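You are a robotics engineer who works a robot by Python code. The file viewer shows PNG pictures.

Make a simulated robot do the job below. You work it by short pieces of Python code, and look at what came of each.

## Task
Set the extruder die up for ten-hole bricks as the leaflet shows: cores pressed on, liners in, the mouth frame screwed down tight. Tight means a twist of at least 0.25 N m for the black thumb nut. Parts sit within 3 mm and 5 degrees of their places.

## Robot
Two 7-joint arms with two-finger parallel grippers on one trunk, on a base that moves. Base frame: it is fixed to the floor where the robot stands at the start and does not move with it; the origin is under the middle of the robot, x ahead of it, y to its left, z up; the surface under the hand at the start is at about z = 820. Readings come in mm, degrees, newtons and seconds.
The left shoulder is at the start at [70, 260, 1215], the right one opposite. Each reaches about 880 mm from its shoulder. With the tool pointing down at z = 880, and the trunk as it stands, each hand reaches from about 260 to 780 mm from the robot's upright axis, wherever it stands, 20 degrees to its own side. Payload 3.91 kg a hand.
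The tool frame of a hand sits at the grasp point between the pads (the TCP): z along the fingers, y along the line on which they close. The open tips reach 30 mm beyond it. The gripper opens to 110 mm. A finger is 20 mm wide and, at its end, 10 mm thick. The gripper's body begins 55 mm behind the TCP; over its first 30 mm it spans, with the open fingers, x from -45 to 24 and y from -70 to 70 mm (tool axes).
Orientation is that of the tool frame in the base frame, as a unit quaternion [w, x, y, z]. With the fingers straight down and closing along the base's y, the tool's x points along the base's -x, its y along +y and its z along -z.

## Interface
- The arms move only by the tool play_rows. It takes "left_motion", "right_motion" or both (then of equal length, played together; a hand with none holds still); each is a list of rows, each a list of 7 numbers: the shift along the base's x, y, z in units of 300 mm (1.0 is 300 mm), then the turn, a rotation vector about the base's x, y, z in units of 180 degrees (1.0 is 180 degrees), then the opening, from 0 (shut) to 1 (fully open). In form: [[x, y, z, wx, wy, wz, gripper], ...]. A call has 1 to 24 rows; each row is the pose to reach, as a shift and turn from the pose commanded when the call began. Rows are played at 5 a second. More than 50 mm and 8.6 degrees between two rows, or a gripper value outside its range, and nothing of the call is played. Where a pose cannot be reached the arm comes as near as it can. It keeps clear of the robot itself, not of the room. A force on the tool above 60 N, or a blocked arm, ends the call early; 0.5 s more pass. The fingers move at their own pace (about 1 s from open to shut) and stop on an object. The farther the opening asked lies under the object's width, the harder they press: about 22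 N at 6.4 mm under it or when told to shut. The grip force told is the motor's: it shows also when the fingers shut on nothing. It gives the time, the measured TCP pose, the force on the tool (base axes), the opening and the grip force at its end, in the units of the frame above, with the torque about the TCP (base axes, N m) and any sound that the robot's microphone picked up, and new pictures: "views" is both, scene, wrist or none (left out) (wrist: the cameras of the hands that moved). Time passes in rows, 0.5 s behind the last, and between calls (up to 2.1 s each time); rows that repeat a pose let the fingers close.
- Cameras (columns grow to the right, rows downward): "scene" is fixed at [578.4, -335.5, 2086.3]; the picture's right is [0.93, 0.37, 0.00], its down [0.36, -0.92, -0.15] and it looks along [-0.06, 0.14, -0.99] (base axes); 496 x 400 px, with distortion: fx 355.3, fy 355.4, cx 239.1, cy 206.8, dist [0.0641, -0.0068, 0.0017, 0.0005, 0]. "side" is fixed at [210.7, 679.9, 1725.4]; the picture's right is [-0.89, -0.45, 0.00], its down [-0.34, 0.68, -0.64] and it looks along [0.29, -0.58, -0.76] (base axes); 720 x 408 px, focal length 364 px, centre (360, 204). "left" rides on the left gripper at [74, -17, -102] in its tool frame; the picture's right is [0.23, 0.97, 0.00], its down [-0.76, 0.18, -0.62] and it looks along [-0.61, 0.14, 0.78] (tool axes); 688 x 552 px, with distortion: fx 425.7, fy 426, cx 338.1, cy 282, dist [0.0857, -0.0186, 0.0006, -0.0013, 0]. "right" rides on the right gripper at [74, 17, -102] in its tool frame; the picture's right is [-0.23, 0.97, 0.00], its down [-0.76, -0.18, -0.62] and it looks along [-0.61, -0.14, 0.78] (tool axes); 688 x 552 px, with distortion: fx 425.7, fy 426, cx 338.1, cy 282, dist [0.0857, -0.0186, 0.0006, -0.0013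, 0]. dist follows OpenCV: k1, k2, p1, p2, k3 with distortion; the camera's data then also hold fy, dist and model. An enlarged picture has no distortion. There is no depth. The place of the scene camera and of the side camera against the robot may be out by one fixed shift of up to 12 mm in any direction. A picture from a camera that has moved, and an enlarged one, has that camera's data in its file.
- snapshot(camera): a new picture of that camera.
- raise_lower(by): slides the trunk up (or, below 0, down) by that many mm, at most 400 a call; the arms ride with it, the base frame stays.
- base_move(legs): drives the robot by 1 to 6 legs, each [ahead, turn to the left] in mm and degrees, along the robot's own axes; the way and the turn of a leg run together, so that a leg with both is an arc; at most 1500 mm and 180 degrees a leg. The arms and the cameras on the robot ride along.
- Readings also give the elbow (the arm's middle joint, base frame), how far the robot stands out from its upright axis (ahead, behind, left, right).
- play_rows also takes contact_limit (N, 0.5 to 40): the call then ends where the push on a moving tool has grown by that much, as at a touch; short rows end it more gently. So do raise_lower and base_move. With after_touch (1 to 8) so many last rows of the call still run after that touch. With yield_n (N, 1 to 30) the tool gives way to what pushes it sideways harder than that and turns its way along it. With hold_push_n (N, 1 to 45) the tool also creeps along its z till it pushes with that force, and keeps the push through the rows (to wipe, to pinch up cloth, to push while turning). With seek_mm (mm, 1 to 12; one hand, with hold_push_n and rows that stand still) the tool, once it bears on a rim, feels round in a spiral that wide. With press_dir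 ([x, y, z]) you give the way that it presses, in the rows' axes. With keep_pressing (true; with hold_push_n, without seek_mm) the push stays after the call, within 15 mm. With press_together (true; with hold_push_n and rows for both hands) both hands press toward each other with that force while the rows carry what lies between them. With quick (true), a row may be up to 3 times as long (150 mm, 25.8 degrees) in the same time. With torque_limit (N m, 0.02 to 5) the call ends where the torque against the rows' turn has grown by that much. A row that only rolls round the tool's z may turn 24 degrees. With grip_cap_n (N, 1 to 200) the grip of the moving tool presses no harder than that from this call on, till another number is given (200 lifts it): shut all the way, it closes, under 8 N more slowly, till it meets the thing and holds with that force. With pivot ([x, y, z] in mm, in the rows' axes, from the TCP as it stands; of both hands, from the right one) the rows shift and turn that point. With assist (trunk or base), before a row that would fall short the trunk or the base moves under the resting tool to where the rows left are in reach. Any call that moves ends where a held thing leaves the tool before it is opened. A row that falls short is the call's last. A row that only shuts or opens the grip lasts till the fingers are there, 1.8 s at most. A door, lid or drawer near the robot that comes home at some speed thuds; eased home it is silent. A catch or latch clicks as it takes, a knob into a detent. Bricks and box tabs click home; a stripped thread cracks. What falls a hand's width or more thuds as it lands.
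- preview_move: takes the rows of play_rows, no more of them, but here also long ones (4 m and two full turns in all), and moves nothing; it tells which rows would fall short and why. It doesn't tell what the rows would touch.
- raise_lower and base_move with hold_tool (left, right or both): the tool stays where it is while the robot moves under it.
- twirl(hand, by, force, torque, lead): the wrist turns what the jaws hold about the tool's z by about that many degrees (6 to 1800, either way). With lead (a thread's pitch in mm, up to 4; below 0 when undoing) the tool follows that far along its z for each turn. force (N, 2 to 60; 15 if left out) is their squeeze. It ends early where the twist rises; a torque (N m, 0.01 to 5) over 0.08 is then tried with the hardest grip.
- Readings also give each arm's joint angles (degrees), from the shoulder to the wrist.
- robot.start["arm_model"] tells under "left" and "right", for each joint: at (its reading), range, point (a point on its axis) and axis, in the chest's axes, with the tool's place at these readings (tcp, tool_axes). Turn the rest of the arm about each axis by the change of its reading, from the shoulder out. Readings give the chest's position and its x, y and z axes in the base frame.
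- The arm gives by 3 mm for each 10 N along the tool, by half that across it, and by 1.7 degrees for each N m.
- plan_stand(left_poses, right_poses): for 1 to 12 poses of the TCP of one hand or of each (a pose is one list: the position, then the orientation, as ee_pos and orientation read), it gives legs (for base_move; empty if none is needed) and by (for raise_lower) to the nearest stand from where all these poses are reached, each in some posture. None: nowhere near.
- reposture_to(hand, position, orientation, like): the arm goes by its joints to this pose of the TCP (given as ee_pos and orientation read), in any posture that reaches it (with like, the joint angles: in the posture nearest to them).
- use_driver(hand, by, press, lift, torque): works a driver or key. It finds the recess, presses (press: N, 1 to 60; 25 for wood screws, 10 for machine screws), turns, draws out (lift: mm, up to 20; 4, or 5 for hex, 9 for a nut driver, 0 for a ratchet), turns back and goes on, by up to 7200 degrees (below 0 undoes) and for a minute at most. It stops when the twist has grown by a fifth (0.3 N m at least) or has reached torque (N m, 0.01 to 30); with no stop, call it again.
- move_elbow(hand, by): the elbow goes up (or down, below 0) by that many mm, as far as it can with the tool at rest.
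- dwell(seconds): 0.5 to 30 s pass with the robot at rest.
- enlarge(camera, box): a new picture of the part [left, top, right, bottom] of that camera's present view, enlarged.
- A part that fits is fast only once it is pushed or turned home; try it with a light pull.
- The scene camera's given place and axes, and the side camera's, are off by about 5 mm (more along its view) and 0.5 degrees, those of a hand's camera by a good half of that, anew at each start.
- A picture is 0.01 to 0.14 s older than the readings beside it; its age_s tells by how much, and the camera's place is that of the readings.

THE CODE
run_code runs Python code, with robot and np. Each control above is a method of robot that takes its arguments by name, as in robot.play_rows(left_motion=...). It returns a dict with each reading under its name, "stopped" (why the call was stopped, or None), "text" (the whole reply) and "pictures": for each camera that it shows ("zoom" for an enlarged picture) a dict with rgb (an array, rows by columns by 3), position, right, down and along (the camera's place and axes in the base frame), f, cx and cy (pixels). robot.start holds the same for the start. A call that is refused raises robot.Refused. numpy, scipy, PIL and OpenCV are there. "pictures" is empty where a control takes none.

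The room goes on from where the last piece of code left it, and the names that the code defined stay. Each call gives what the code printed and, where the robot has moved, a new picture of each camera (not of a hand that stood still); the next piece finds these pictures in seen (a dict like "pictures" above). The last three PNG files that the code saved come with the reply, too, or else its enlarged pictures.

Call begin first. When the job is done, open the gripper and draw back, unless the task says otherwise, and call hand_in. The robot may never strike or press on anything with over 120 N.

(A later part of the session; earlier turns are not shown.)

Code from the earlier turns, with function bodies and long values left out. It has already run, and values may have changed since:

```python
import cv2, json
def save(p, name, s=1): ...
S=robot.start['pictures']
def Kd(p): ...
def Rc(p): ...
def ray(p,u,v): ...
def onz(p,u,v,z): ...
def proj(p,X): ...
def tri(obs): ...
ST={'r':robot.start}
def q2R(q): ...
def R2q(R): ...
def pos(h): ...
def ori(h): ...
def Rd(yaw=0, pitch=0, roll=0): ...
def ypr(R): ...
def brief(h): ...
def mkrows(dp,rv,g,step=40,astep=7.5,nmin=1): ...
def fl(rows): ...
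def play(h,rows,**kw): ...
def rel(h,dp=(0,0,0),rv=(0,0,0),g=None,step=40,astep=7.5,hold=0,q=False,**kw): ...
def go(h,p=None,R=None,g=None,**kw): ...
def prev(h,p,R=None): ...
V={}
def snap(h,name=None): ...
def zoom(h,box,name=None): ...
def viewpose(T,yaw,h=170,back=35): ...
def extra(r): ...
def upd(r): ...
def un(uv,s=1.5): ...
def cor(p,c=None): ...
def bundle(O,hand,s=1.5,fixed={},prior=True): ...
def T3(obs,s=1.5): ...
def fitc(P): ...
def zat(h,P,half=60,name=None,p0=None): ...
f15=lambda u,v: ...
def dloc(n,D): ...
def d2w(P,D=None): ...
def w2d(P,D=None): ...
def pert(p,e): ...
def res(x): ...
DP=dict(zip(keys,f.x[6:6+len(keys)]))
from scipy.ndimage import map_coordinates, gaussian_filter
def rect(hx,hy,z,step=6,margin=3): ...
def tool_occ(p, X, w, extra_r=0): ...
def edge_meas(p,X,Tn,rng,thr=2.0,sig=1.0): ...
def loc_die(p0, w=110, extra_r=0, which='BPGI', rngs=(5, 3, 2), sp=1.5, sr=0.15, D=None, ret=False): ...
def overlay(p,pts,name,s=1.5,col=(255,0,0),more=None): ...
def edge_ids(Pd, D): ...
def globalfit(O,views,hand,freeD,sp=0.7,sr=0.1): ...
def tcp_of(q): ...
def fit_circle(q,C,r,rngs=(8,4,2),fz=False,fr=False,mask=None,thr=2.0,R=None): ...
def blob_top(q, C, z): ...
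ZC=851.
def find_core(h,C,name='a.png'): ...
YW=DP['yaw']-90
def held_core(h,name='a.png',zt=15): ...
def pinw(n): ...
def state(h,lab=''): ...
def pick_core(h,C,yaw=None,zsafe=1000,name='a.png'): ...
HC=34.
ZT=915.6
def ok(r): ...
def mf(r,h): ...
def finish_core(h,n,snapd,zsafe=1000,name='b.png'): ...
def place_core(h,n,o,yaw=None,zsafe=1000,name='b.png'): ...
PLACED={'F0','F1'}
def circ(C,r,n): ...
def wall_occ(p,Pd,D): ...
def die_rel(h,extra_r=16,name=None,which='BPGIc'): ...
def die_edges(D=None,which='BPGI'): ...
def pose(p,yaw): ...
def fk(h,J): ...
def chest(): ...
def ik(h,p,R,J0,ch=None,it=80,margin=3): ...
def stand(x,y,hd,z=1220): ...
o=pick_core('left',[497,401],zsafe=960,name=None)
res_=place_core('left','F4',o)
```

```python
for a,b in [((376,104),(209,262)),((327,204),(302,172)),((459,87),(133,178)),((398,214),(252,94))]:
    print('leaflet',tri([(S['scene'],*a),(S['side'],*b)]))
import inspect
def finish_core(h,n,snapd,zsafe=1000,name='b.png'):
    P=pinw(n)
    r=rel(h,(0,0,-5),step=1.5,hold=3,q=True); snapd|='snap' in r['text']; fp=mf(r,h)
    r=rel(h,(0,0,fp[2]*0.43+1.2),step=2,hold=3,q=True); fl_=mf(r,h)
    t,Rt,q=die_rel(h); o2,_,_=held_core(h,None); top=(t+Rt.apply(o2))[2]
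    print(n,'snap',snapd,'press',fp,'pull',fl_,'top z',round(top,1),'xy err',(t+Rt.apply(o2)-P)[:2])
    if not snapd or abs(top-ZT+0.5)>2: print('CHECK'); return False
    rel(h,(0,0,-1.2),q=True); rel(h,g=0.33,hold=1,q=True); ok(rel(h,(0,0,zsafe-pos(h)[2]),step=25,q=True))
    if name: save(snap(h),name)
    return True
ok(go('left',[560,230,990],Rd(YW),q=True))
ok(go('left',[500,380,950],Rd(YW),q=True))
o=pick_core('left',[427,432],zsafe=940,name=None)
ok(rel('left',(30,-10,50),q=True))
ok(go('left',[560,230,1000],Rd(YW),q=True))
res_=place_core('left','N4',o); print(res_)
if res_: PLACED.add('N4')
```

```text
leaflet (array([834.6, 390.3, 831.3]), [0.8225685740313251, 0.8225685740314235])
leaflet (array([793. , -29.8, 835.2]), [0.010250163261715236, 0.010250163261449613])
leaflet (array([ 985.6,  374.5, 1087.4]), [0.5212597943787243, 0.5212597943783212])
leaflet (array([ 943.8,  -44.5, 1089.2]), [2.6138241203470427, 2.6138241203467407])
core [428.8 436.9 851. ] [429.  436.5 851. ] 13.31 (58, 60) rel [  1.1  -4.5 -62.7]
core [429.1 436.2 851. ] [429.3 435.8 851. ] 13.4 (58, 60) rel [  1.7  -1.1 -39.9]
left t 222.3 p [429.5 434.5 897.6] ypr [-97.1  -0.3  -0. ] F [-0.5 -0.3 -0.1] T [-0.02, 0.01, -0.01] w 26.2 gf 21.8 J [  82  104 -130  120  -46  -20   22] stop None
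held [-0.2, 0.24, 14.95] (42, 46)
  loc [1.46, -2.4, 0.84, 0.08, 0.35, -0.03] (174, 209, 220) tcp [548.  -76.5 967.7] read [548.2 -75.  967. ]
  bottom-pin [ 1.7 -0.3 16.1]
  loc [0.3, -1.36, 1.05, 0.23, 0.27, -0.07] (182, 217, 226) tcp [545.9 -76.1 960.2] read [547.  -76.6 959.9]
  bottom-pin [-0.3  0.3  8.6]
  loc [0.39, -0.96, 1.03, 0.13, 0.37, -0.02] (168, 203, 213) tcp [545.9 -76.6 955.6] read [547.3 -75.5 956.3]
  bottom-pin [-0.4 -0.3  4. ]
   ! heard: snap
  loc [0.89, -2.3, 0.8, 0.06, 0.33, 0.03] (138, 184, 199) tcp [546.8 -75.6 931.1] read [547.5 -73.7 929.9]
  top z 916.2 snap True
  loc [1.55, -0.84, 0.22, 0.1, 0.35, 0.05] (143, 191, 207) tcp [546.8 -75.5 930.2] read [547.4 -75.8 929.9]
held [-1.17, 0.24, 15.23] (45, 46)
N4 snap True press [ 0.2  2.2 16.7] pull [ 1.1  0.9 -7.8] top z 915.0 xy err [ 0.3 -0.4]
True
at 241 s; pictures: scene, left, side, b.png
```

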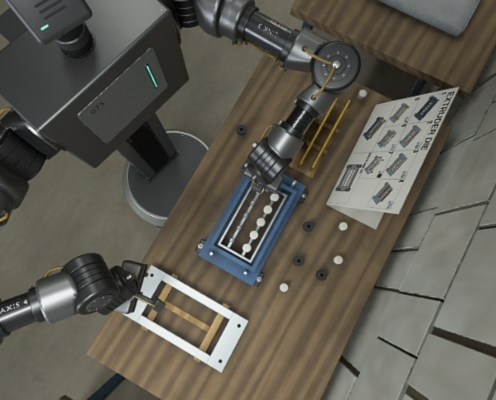

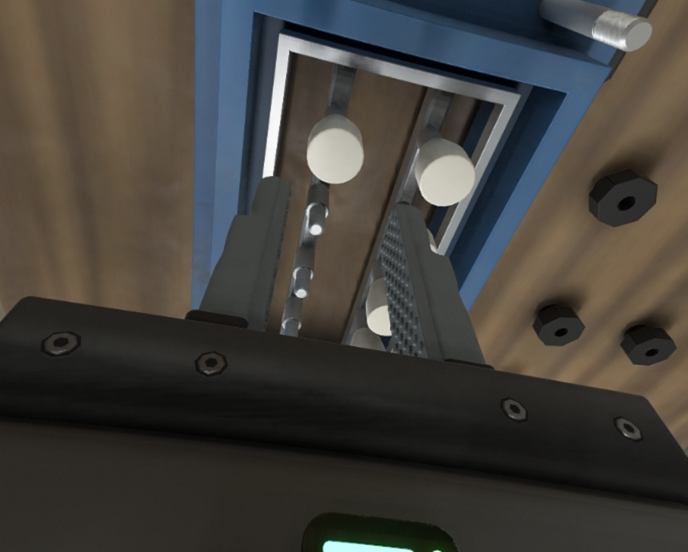

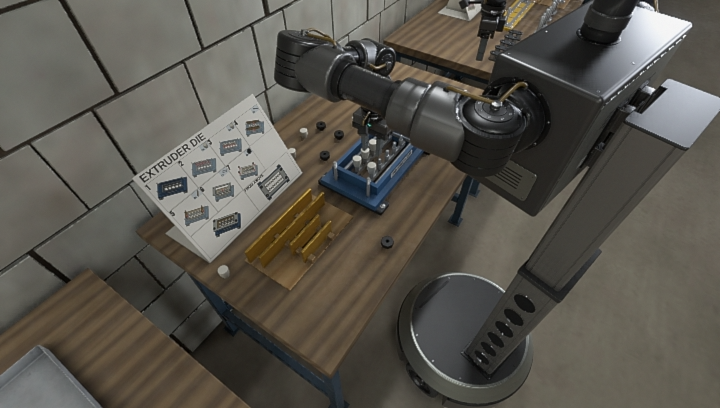

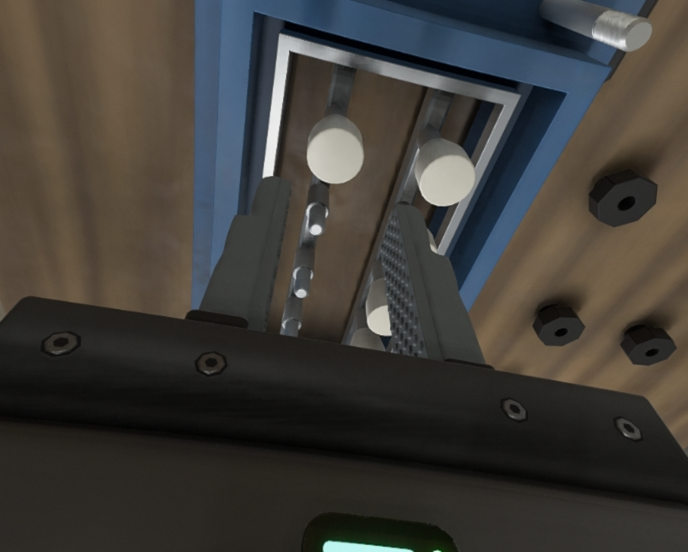

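```python
def finish_core(h,n,snapd,zsafe=1000,name='b.png'):
    P=pinw(n)
    r=rel(h,(0,0,-5),step=1.5,hold=3,q=True); snapd|='snap' in r['text']; fp=mf(r,h)
    r=rel(h,(0,0,fp[2]*(0.3 if h=='left' else 0.42)+1.8),step=2,hold=3,q=True); fl_=mf(r,h)
    t,Rt,q=die_rel(h); o2,_,_=held_core(h,None); top=(t+Rt.apply(o2))[2]
    print(n,'snap',snapd,'press',fp,'pull',fl_,'top z',round(top,1),'xy err',(t+Rt.apply(o2)-P)[:2])
    if not snapd or abs(top-ZT+0.5)>2: print('CHECK'); return False
    rel(h,(0,0,-1.2),q=True); rel(h,g=0.33,hold=1,q=True); ok(rel(h,(0,0,zsafe-pos(h)[2]),step=25,q=True))
    if name: save(snap(h),name)
    return True
ok(go('left',[650,250,990],Rd(YW),q=True))
o=pick_core('left',[763,407],zsafe=970,name=None)
ok(rel('left',(0,0,80),q=True))
ok(go('left',[620,200,1000],Rd(YW),q=True))
res_=place_core('left','N3',o); print(res_)
if res_: PLACED.add('N3')
```

```text
core [761.5 408.6 851. ] [761.7 407.9 851. ] 13.36 (57, 60) rel [ -2.1  -5.5 -65.3]
core [761.8 406.8 851. ] [761.9 406.1 851. ] 13.45 (58, 60) rel [ -1.   -0.5 -39.5]
left t 251.3 p [762.2 406.7 897.3] ypr [-97.1  -0.1   0.1] F [ 0.1  0.1 -1.3] T [0.06, 0.0, -0.01] w 26.0 gf 21.9 J [  77   57 -119   50  -53   18   16] stop None
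held [1.26, 0.34, 14.54] (39, 46)
  loc [0.6, -1.72, 0.6, 0.02, 0.38, -0.06] (177, 207, 346) tcp [ 538.9 -127.3  967.8] read [ 540.1 -126.7  967.3]
  bottom-pin [-1.3 -2.3 16.6]
  loc [1.15, -0.93, 1.71, 0.06, 0.34, 0.0] (166, 198, 329) tcp [ 540.8 -124.6  959.7] read [ 542.6 -123.7  959.4]
  bottom-pin [0.6 0.5 8.5]
  loc [0.24, -1.7, 1.08, 0.09, 0.37, 0.03] (164, 195, 331) tcp [ 540.  -125.   954.1] read [ 540.4 -123.6  954.2]
  bottom-pin [-0.2  0.1  2.9]
   ! heard: snap
  loc [0.05, -1.28, 1.15, 0.09, 0.31, -0.12] (151, 183, 326) tcp [ 540.4 -124.7  930.8] read [ 540.5 -124.5  930.3]
  top z 916.2 snap True
  loc [-0.49, -2.08, 0.08, 0.24, 0.26, -0.01] (154, 185, 328) tcp [ 540.2 -124.5  930.6] read [ 540.4 -124.5  930.3]
held [0.3, 0.38, 15.46] (40, 46)
N3 snap True press [ 0.1  2.1 14.9] pull [1.9 1.  0.3] top z 915.2 xy err [ 0.1 -0.4]
True
at 268 s; pictures: scene, left, side, b.png
```

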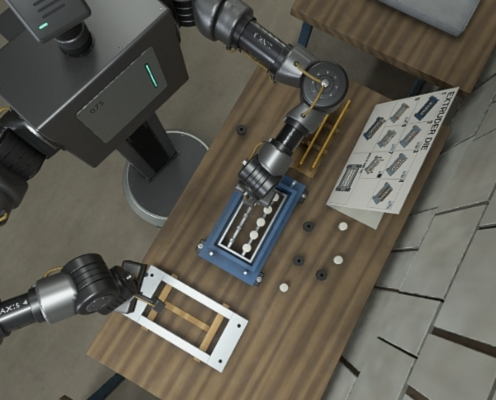

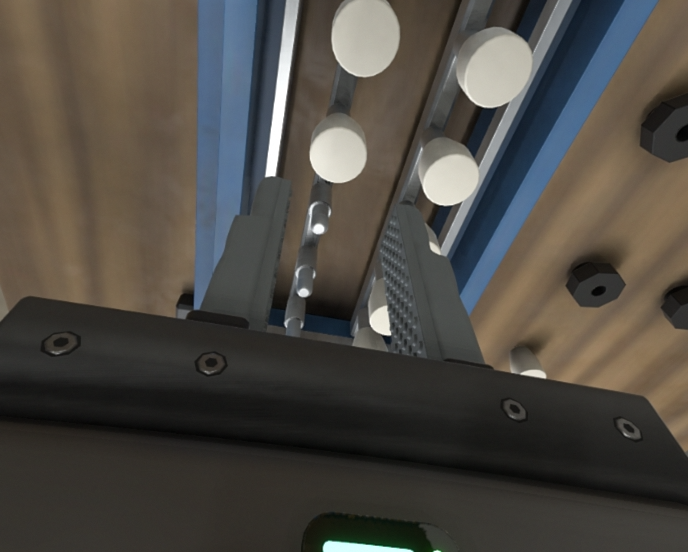

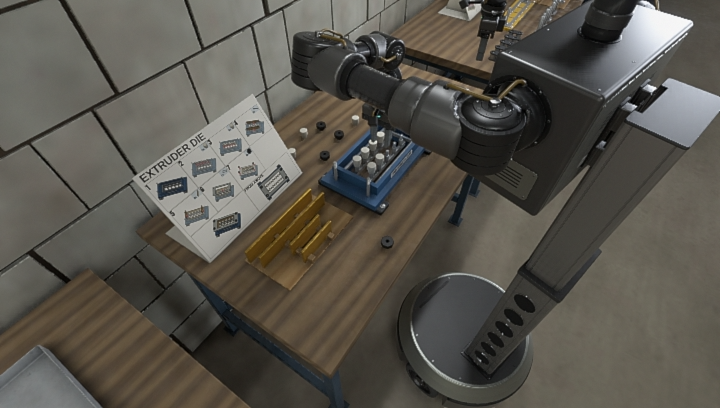

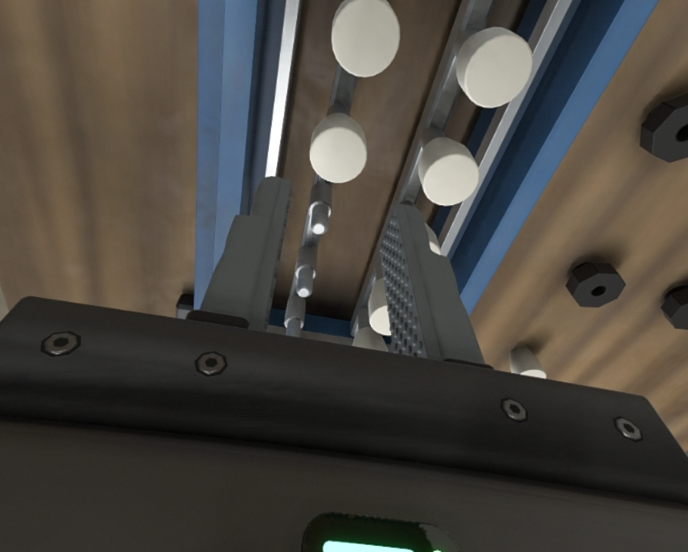

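```python
ok(rel('left',(0,0,60),q=True)); ok(go('left',[620,80,1120],Rd(YW)))
J0=np.array([100,30,-122,100,-60,10,-80.])
for st in [(223,-40,-4,1320),(223,-40,-4,1270),(243,-42,-4,1300)]:
    print(st)
    for p,R in [((860,-85,866),Rd(YW-180,15)),((860,-130,1000),Rd(YW-180,15)),((880,-197,866),Rd(YW)),((880,-197,866),Rd(YW-180)),((748,-350,866),Rd(YW)),((534,-171,930),Rd(YW)),((534,-171,1000),Rd(YW)),((534,-171,930),Rd(YW-180,15)),((534,-171,1000),Rd(YW-180,15)),((522,-267,1000),Rd(YW)),((848,-262,860),Rd(YW))]:
        j0=J0.copy(); j0[6]=-80 if abs(ypr(R)[0]-YW)<1 else 100
        J,e,m=ik('right',p,R,j0,ch=stand(*st)); print(p,ypr(R),np.round(J).astype(int),round(e,1),round(m))
print(Rd(YW-180,15).apply([0,0,1]),Rd(YW-180,15).apply([1,0,0]))
brief('right')
```

```text
left t 270.4 p [ 619.2   79.5 1120.3] ypr [-97.    0.2  -0.1] F [-0.1 -1.4 -0.1] T [0.03, -0.01, -0.01] w 35.9 gf 0.0 J [ 114   43 -118  118  -72   10   88] stop None
(223, -40, -4, 1320)
(860, -85, 866) [82.6 15.   0. ] [  76  -12 -126   27  -47   29   59] 0.0 11
(860, -130, 1000) [82.6 15.   0. ] [  91    3 -112   56  -59   20   62] 0.0 25
(880, -197, 866) [-97.4  -0.    0. ] [  76  -13 -147   20  -49   41 -121] 3.0 0
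(880, -197, 866) [82.6 -0.   0. ] [  76  -13 -147   20  -49   41   59] 3.0 0
(748, -350, 866) [-97.4  -0.    0. ] [  84   28 -122   82  -55   -1 -121] 0.0 25
(534, -171, 930) [-97.4  -0.    0. ] [  91    5 -125  129  -61  -21  -58] 0.0 15
(534, -171, 1000) [-97.4  -0.    0. ] [ 103    4 -122  137  -58  -12  -51] 0.0 7
(534, -171, 930) [82.6 15.   0. ] [  86   20 -122  133  -51  -30  104] 0.0 11
(534, -171, 1000) [82.6 15.   0. ] [ 100   18 -123  141  -49  -23  115] 0.0 3
(522, -267, 1000) [-97.4  -0.    0. ] [ 114   11 -147  144  -37  -21  -66] 0.3 0
(848, -262, 860) [-97.4  -0.    0. ] [  79    4 -122   41  -59   16 -132] 0.0 25
(223, -40, -4, 1270)
(860, -85, 866) [82.6 15.   0. ] [  83   -7 -121   42  -50   25   63] 0.0 16
(860, -130, 1000) [82.6 15.   0. ] [  98    4 -114   61  -59   25   66] 0.0 25
(880, -197, 866) [-97.4  -0.    0. ] [  82  -10 -135   25  -60   34 -128] 0.0 12
(880, -197, 866) [82.6 -0.   0. ] [  82  -10 -136   25  -60   35   52] 0.0 11
(748, -350, 866) [-97.4  -0.    0. ] [  90   29 -122   88  -58    1 -118] 0.0 25
(534, -171, 930) [-97.4  -0.    0. ] [ 100    5 -123  135  -60  -15  -53] 0.0 9
(534, -171, 1000) [-97.4  -0.    0. ] [ 115    4 -123  140  -51   -5  -49] 0.0 4
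(534, -171, 930) [82.6 15.   0. ] [  95   19 -123  139  -50  -25  112] 0.0 5
(534, -171, 1000) [82.6 15.   0. ] [ 120    9 -139  144  -26  -18  116] 0.1 0
(522, -267, 1000) [-97.4  -0.    0. ] [ 124   11 -147  144  -33   -8  -68] 13.1 0
(848, -262, 860) [-97.4  -0.    0. ] [  86    7 -123   52  -60   16 -126] 0.0 24
(243, -42, -4, 1300)
(860, -85, 866) [82.6 15.   0. ] [  77   -5 -109   42  -56   13   55] 0.0 18
(860, -130, 1000) [82.6 15.   0. ] [  94    7 -111   66  -59   18   68] 0.0 25
(880, -197, 866) [-97.4  -0.    0. ] [  80   -6 -125   32  -62   22 -130] 0.0 17
(880, -197, 866) [82.6 -0.   0. ] [  80   -7 -125   32  -62   22   50] 0.0 16
(748, -350, 866) [-97.4  -0.    0. ] [  87   30 -122   90  -56   -3 -117] 0.0 25
(534, -171, 930) [-97.4  -0.    0. ] [  94    2 -125  135  -61  -21  -51] 0.0 9
(534, -171, 1000) [-97.4  -0.    0. ] [ 108    1 -123  142  -55  -12  -45] 0.0 2
(534, -171, 930) [82.6 15.   0. ] [  88   18 -123  139  -53  -32  112] 0.0 5
(534, -171, 1000) [82.6 15.   0. ] [ 117    2 -147  144  -17  -25  114] 3.8 0
(522, -267, 1000) [-97.4  -0.    0. ] [ 117    9 -147  144  -34  -13  -66] 18.4 0
(848, -262, 860) [-97.4  -0.    0. ] [  83    9 -122   56  -58   12 -124] 0.0 25
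[ 0.   0.3 -1. ] [-0.1 -1.  -0.3]
right t 270.4 p [ 358.9 -468.9 1160.2] ypr [-172.1   -0.     0. ] F [ 0.1 -0.1  0.2] T [0.01, -0.01, -0.03] w 38.3 gf 0.0 J [ 125   44 -123  128  -69   15  -40] stop None
at 270 s; pictures: scene, left, side
```

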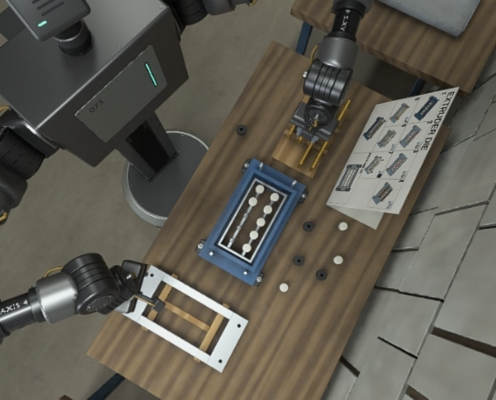

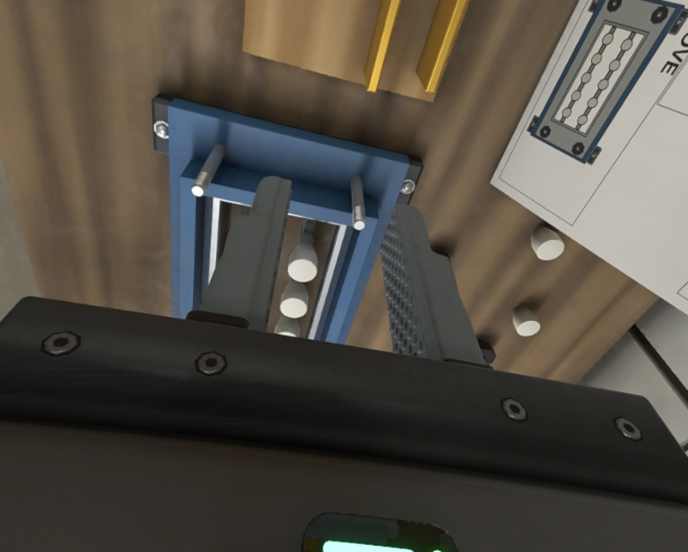

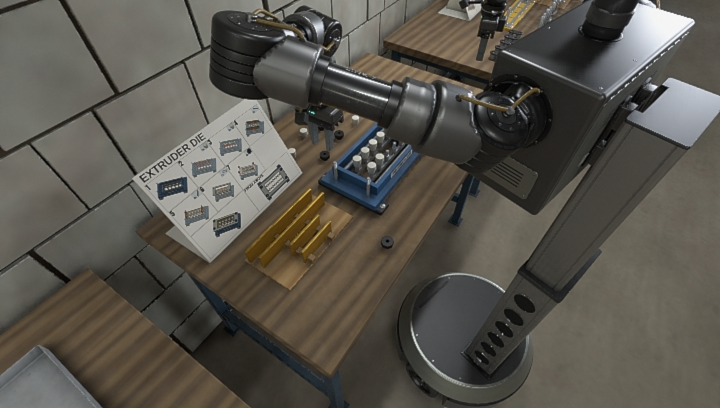

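```python
ok(rel('left',(-60,60,0),q=True))
r=upd(robot.base_move(legs=[[0,17.7],[148,0]])); print(r['robot x, y, heading'],r['stopped']); brief('left'); brief('right')
r=upd(robot.raise_lower(by=-40)); print(r['chest position'])
ok(go('right',[760,-250,1050],Rd(-200)))
ok(go('right',[810,-190,1010],Rd(YW-180,10),g=0.6))
save(snap('right','c1'),'a.png',1.5)
```

```text
[228.0, -38.7, -3.8] None
left t 274.7 p [ 636.6  270.8 1120.1] ypr [-79.1   0.1   0.1] F [ 0.1  0.1 -0.2] T [0.02, -0.02, 0.04] w 35.9 gf 0.1 J [ 118   53 -119  135  -74    7   93] stop None
right t 274.7 p [ 630.3 -370.2 1160.3] ypr [-154.1    0.1    0.2] F [-0.1 -0.1  0.2] T [0.01, 0.02, 0.0] w 38.3 gf 0.0 J [ 125   44 -123  128  -70   15  -40] stop None
[224.8, -40.0, 1306.7]
right t 277.7 p [ 761.  -250.1 1051.1] ypr [159.9   0.   -0.1] F [0.  0.6 0.3] T [0.0, -0.01, 0.01] w 38.3 gf 0.0 J [ 108   19 -119   95  -66   15    1] stop None
right t 280.4 p [ 810.2 -192.3 1009.3] ypr [82.3 10.2  0.1] F [-0.2  0.3  0.3] T [0.01, -0.01, -0.01] w 66.0 gf 0.0 J [  94   16 -105   78  -68   11   68] stop None
at 280 s; pictures: scene, right, left, side, a.png
```

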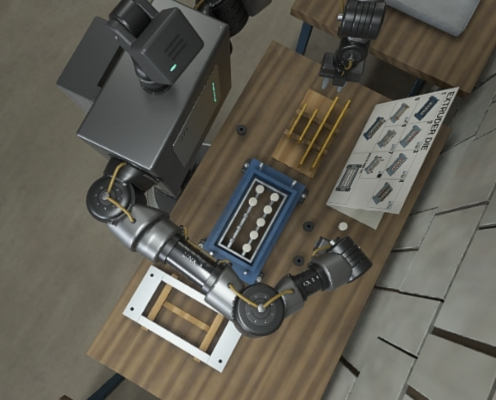

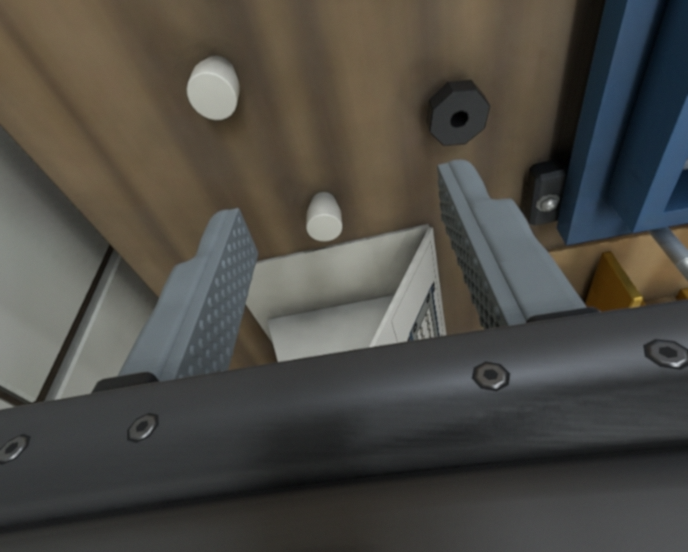

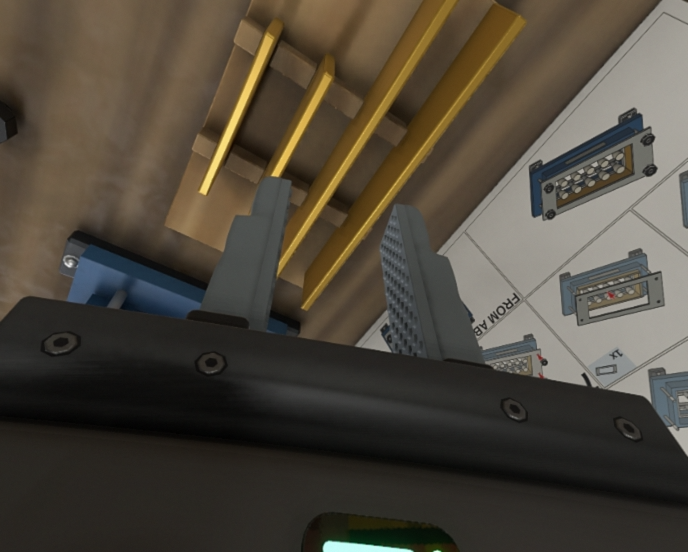

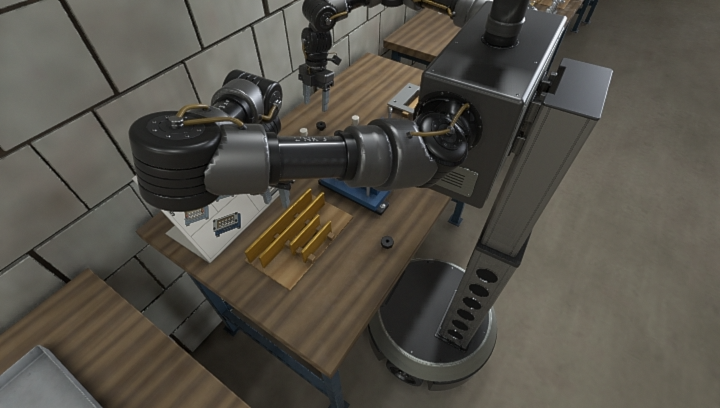

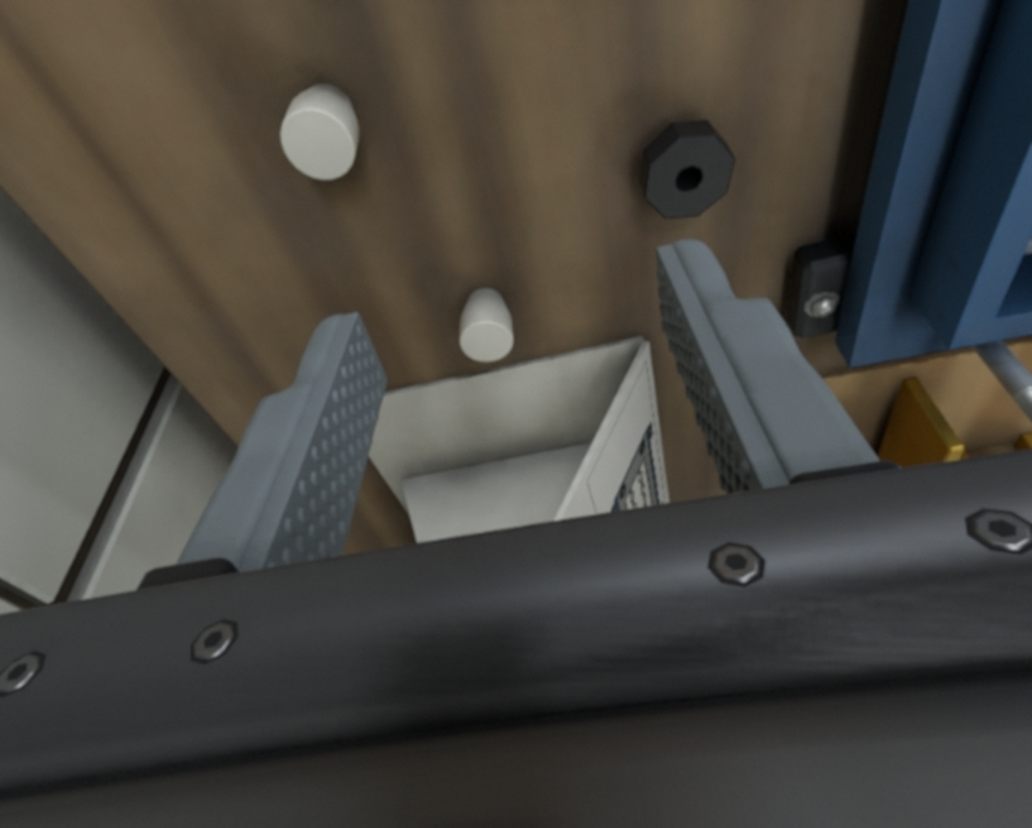

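```python
q=cor(V['c1'])
for uv,z in [((645,340),820),((388,393),820),((486,342),851),((319,145),851),((689,178),843)]: print(onz(q,*un(uv),z))
def held_core(h,name='a.png',zt=22):
    p=snap(h); q0=cor(p); t=tcp_of(q0); C=t+p['tR'].apply([0,0,zt])+[0,0,7]
    q=cor(zat(h,C+[0,0,-8],75,p0=p)); t=tcp_of(q); C=t+q['tR'].apply([0,0,zt])+[0,0,7]
    msk=lambda U: np.abs(q['tR'].inv().apply(U)[:,1])<0.93
    C1,r,inl,pts=fit_circle(q,C,13.37,rngs=(6,3,1.5),mask=msk)
    C1,r,inl,pts=fit_circle(q,C1,13.37,rngs=(1.5,1.2),fz=True,mask=msk)
    if name: overlay(q,pts,name,1.0)
    o=q['tR'].inv().apply(C1-t); print('held',np.round(o,2).tolist(),inl); return o,q,C1
def pick_core(h,C,R,zsafe=990,name='a.png',lim=8):
    C=np.array([C[0],C[1],ZC]); g=-np.array([0,0,7.])-R.apply([0,0,22]); ax=-R.apply([0,0,1.])
    T_=C+g
    ok(go(h,T_+ax*(zsafe-T_[2])/ax[2],R,g=0.45,q=True))
    ok(go(h,T_+ax*50,R,q=True,step=25,contact_limit=lim))
    C1,d=find_core(h,C,None); assert np.linalg.norm(C1-C)<16
    ok(rel(h,d+g+ax*25,q=True,step=15,contact_limit=lim))
    C1,d=find_core(h,C1,None); assert np.linalg.norm(d+g+ax*25)<5
    ok(rel(h,d+g,step=13,contact_limit=lim,q=True))
    rel(h,g=0.0,hold=2,q=True)
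    assert 24<ST['r'][h+'_width']<28
    rel(h,np.array([0,0,10])+ax*20,step=15)
    o,_,_=held_core(h,name); return o
def place_core(h,n,o,R,zsafe=990,name='b.png'):
    P=pinw(n); off=R.apply(o); er=16 if abs(ypr(R)[1])<2 else 22
    ok(go(h,[P[0]-off[0],P[1]-off[1],zsafe],R,q=True))
    ok(go(h,[P[0]-off[0],P[1]-off[1],P[2]+18+HC-off[2]],R,step=20,q=True))
    for zz in (9,3,None):
        t,Rt,q=die_rel(h,er); b=t+Rt.apply(o)-[0,0,HC]; dd=P-b; print('  bottom-pin',-dd)
        assert q['inl'][0]>50 and np.hypot(*dd[:2])<8
        if zz: ok(rel(h,(dd[0],dd[1],dd[2]+zz),q=True))
    assert np.hypot(*dd[:2])<1.6
    ok(rel(h,(dd[0]*.6,dd[1]*.6,-2),q=True))
    r=rel(h,(0,0,-(b[2]-2-DP['zs'])-2),step=2,contact_limit=10,q=True)
    snapd='snap' in r['text']
    t,Rt,q=die_rel(h,er); top=(t+Rt.apply(o))[2]; print('  top z',round(top,1),'snap',snapd)
    if top>ZT+4: 
        print('NOT ON'); overlay(q,d2w(q['Pd']),name); return False
    return finish_core(h,n,snapd,zsafe,name)
R2=Rd(YW-180)
C=onz(q,*un((319,145)),851)
prev('right',[C[0],C[1],866],R2)
```

```text
[784.8 -19.4 820. ]
[940.2 -38.5 820. ]
[859.7 -78.9 851. ]
[ 880.9 -193.6  851. ]
[ 750.  -122.5  843. ]
every row is in reach
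at 280 s; pictures: scene, side
```

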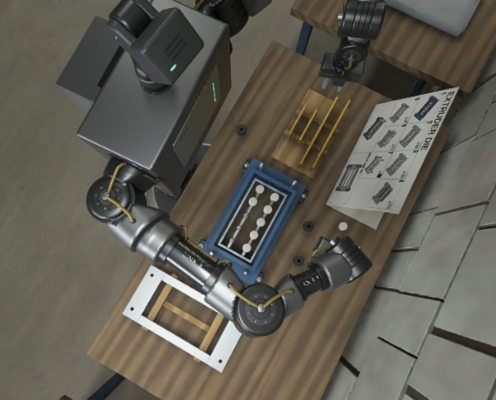

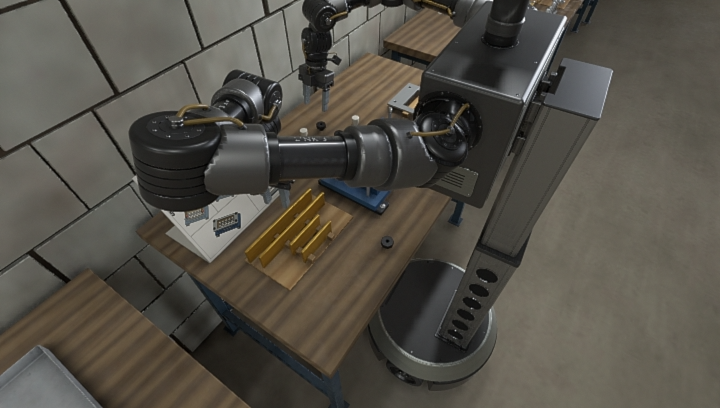

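```python
o=pick_core('right',C,R2,zsafe=970)
ok(go('right',[780,-210,1000],R2))
r=upd(robot.raise_lower(by=70,hold_tool='right')); print(r['chest position']); brief('right')
P=pinw('N1'); prev('right',[P[0],P[1],990]); prev('right',[P[0],P[1],925])
```

```text
core [ 879.4 -196.4  851. ] [ 879.2 -197.8  851. ] 12.91 (13, 60) rel [ -0.7  -4.1 -65.1]
core [ 878.9 -197.3  851. ] [ 879.1 -199.1  851. ] 12.68 (12, 60) rel [  0.6  -1.4 -40.7]
right t 289.3 p [ 879.8 -200.4  896.7] ypr [82.9  0.2 -0.1] F [ 0.1 -0.4 -1.1] T [0.02, -0.01, 0.01] w 26.4 gf 22.2 J [  82   -9 -133   26  -60   32   51] stop None
held [0.52, 1.89, 13.56] (8, 46)
right t 290.9 p [ 781.2 -208.6 1001.5] ypr [82.5 -0.2  0.2] F [-0.1 -0.3 -0.8] T [0.01, 0.0, 0.0] w 26.4 gf 22.3 J [  98   13 -113   84  -70   10   75] stop None
[225.6, -40.0, 1370.7]
right t 292.6 p [ 781.5 -209.3 1000.8] ypr [82.5 -0.2  0.2] F [ 0.4  0.  -0.6] T [0.0, 0.02, -0.01] w 26.4 gf 21.8 J [  91   11 -116   79  -65    6   73] stop None
every row is in reach
every row is in reach
at 293 s; pictures: scene, right, left, side, a.png
```

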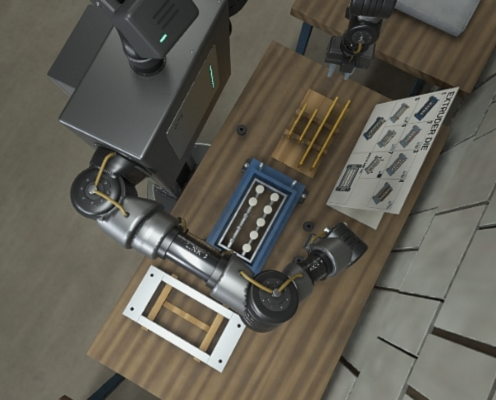

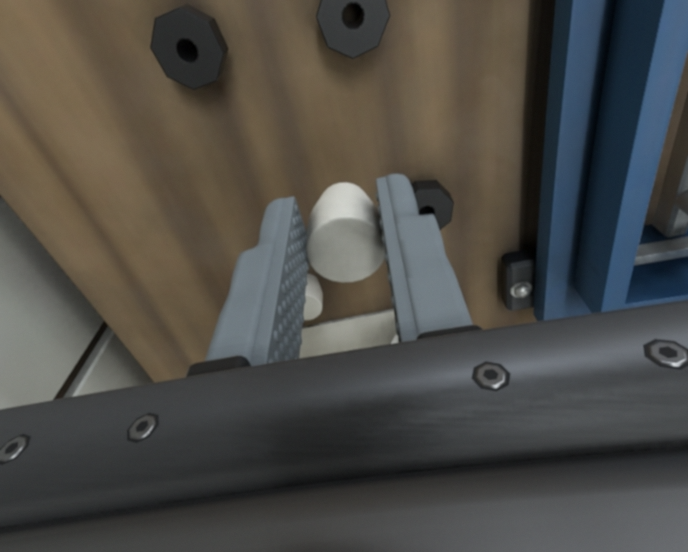

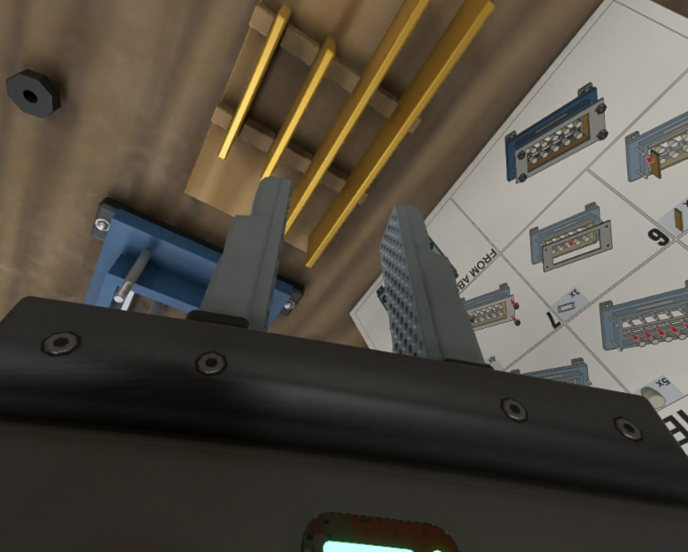

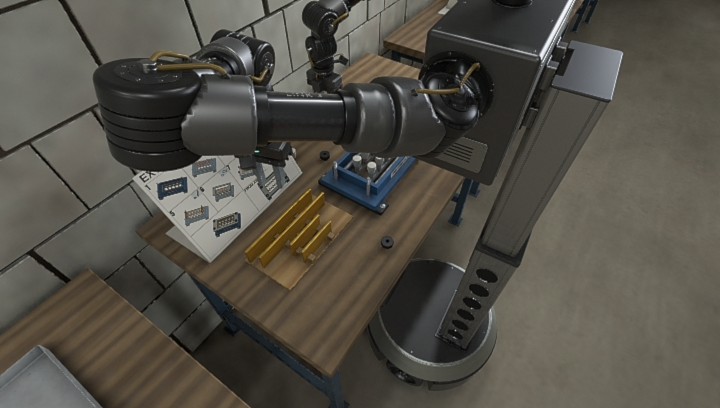

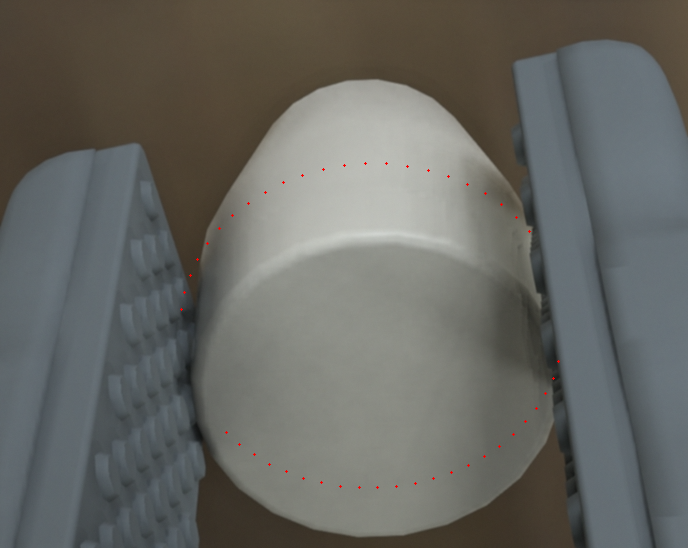

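```python
def core_search(q,C,span=12,held=False):
    # score: step from whitish inside to other outside along the far arc of the top and the near arc of the foot
    img=cv2.GaussianBlur(q['rgb'],(0,0),1.5).astype(float); g=img.min(2)
    v=(np.array(C)-q['position']); v[2]=0; v/=np.linalg.norm(v); w=np.array([-v[1],v[0],0])
    a=np.radians(np.linspace(-55,55,23) if held else np.linspace(-85,85,31)); U=np.outer(np.cos(a),v)+np.outer(np.sin(a),w)
    best=[]
    for dx in np.arange(-span,span+.1,0.5):
        for dy in np.arange(-span,span+.1,0.5):
            best.append(np.array(C)+[dx,dy,0])
    best=np.array(best)
    def samp(r):
        uv=proj(q,(best[:,None,:]+r*U[None]).reshape(-1,3)); return map_coordinates(g,[uv[:,1],uv[:,0]],order=1,mode='nearest').reshape(len(best),-1)
    sc=np.clip(samp(12.7)-samp(14.1),-10,25).mean(1)
    return best[sc.argmax()],sc.max()
def find_core(h,C,name='a.png'):
    C=np.array([C[0],C[1],ZC]); p=snap(h); q=cor(zat(h,C,80,p0=p))
    C0,sc=core_search(q,C); C1,r,inl,pts=fit_circle(q,C0,13.37,rngs=(2,1.5,1.2),fr=True)
    if name: overlay(q,pts,name,1.0)
    d=C1-tcp_of(q); print('core',C0,round(sc),C1,round(r,2),inl,'rel',d); assert inl[0]>35 and abs(r-13.37)<0.3
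    return C1,d
def held_core(h,name='a.png',zt=22):
    p=snap(h); q0=cor(p); t=tcp_of(q0); C=t+p['tR'].apply([0,0,zt])+[0,0,7]
    q=cor(zat(h,C+[0,0,-8],80,p0=p)); t=tcp_of(q); C=t+q['tR'].apply([0,0,zt])+[0,0,7]
    msk=lambda U: np.abs(q['tR'].inv().apply(U)[:,1])<0.93
    C0,sc=core_search(q,C,7,True)
    C1,r,inl,pts=fit_circle(q,C0,13.37,rngs=(3,2,1.5),mask=msk)
    C1,r,inl,pts=fit_circle(q,C1,13.37,rngs=(1.5,1.2),fz=True,mask=msk)
    if name: overlay(q,np.vstack([pts,circ(C1-[0,0,HC],8,40)[0]]),name,1.0)
    o=q['tR'].inv().apply(C1-t); print('held',np.round(o,2).tolist(),inl); return o,q,C1
o,q,C1=held_core('right')
```

```text
held [-5.32, 0.07, 15.66] (32, 46)
at 293 s; pictures: a.png
```

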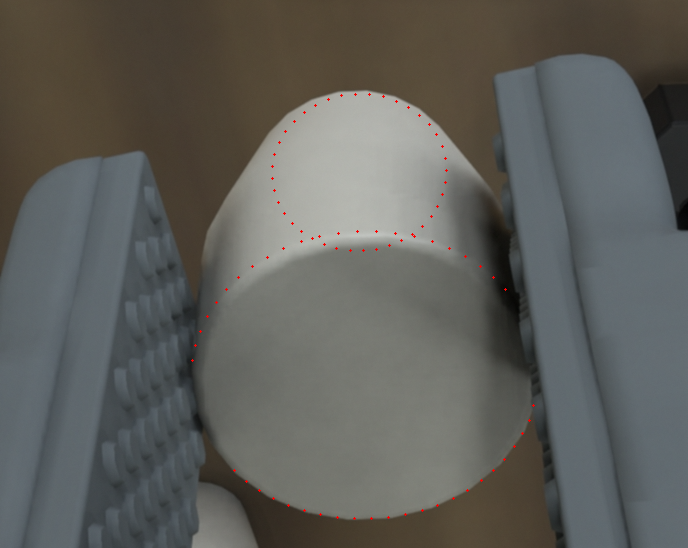

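```python
o=np.array([-5.0,0.15,15.1])
res_=place_core('right','N1',o,R2,zsafe=995); print(res_)
if res_: PLACED.add('N1')
```

```text
loc [2.05, 1.34, 0.65, 0.03, 0.25, 0.07] (168, 173, 307) tcp [ 528.4 -225.   969.4] read [ 527.8 -225.   968.9]
  bottom-pin [ 0.9 -1.  17.7]
  loc [2.15, 0.88, -0.27, 0.0, 0.23, 0.2] (154, 161, 301) tcp [ 526.7 -223.9  960.6] read [ 526.8 -224.4  960.1]
  bottom-pin [-0.8 -0.   8.9]
  loc [1.26, 1.24, -0.28, 0.04, 0.3, 0.2] (160, 167, 305) tcp [ 527.6 -223.   955.3] read [ 528.3 -223.6  956.4]
  bottom-pin [0.  0.9 3.6]
   ! heard: snap
  loc [1.97, 0.78, 0.03, -0.03, 0.31, 0.09] (138, 149, 287) tcp [ 527.7 -224.7  930.9] read [ 528.  -225.6  930.4]
  top z 915.8 snap True
  loc [-0.32, 1.16, 0.32, 0.06, 0.24, 0.23] (136, 144, 290) tcp [ 527.7 -224.2  930.2] read [ 528.7 -225.4  930.3]
held [-4.9, 0.39, 14.22] (35, 46)
N1 snap True press [ 0.1 -4.2 15.9] pull [ -0.2  -2.  -10. ] top z 916.0 xy err [-0.1 -0.4]
True
at 307 s; pictures: scene, right, side, b.png
```

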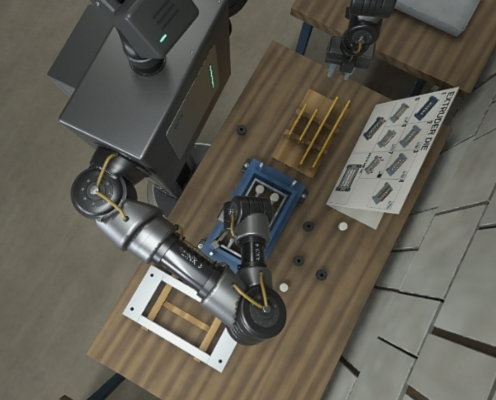

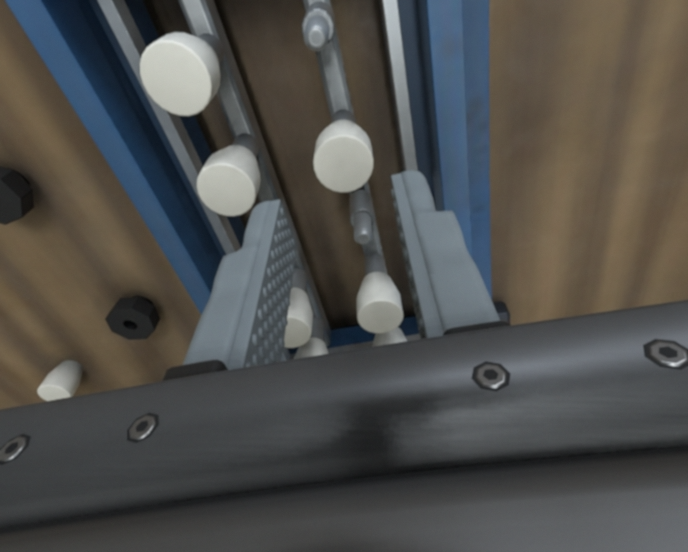

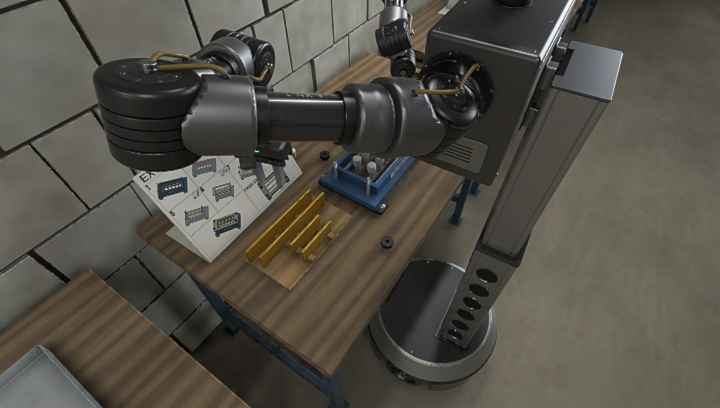

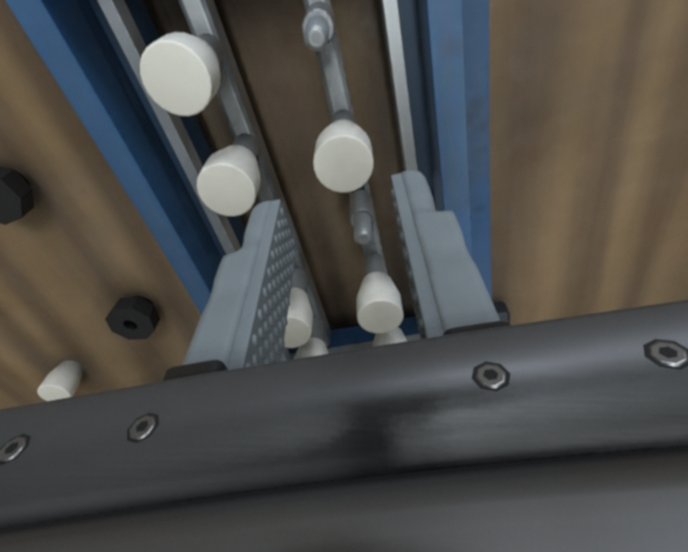

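```python
def finish_core(h,n,snapd,zsafe=1000,name='b.png'):
    P=pinw(n)
    r=rel(h,(0,0,-5),step=1.5,hold=3,q=True); snapd|='snap' in r['text']; fp=mf(r,h)
    r=rel(h,(0,0,fp[2]*0.25+1),step=2,hold=3,q=True); fl_=mf(r,h)
    for i in range(4):
        if fl_[2]<-2: break
        r=rel(h,(0,0,1.2),step=2,hold=3,q=True); fl_=mf(r,h)
    t,Rt,q=die_rel(h,22); o2,_,_=held_core(h,None); top=(t+Rt.apply(o2))[2]
    print(n,'snap',snapd,'press',fp,'pull',fl_,'top z',round(top,1),'xy err',(t+Rt.apply(o2)-P)[:2])
    if not snapd or abs(top-ZT+0.5)>2: print('CHECK'); return False
    rel(h,(0,0,-1.2),q=True); rel(h,g=0.33,hold=1,q=True); ok(rel(h,(0,0,zsafe-pos(h)[2]),step=25,q=True))
    if name: save(snap(h),name)
    return True
R3=Rd(YW-180,15)
ok(go('right',[780,-190,1010],R3,q=True))
r=upd(robot.raise_lower(by=-80,hold_tool='right')); print(r['chest position']); brief('right'); brief('left')
prev('right',[860,-115,980]); prev('right',[860,-85,865])
ok(go('right',[856,-125,960],R3,g=0.45,contact_limit=6))
C,d=find_core('right',[859.7,-78.9])
save(zoom('scene',[300,170,420,280]),'b.png',1.5)
```

```text
[224.9, -39.6, 1292.6]
right t 310.5 p [ 779.8 -189.3 1011.7] ypr [82.7 15.3  0.3] F [-0.1 -0.4 -0.2] T [-0.03, -0.01, 0.0] w 36.5 gf 0.1 J [  97   22 -108   91  -60   11   74] stop None
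left t 310.5 p [ 637.3  271.2 1071. ] ypr [-79.1   0.1   0.1] F [-0.8  0.7 -0.4] T [0.02, 0.0, 0.0] w 35.9 gf 0.1 J [ 118   53 -119  135  -74    7   93] stop None
every row is in reach
every row is in reach
right t 315.4 p [ 854.2 -122.9  961.6] ypr [82.2 14.7  0.1] F [-1.2  0.1  0.1] T [-0.03, 0.01, -0.01] w 49.3 gf 0.1 J [  91    4 -112   59  -58   19   64] stop None
core [858.2 -76.4 851. ] 25 [858.8 -76.1 851. ] 13.49 (57, 60) rel [   5.1   46.7 -110.7]
at 315 s; pictures: scene, right, left, side, a.png, b.png
```

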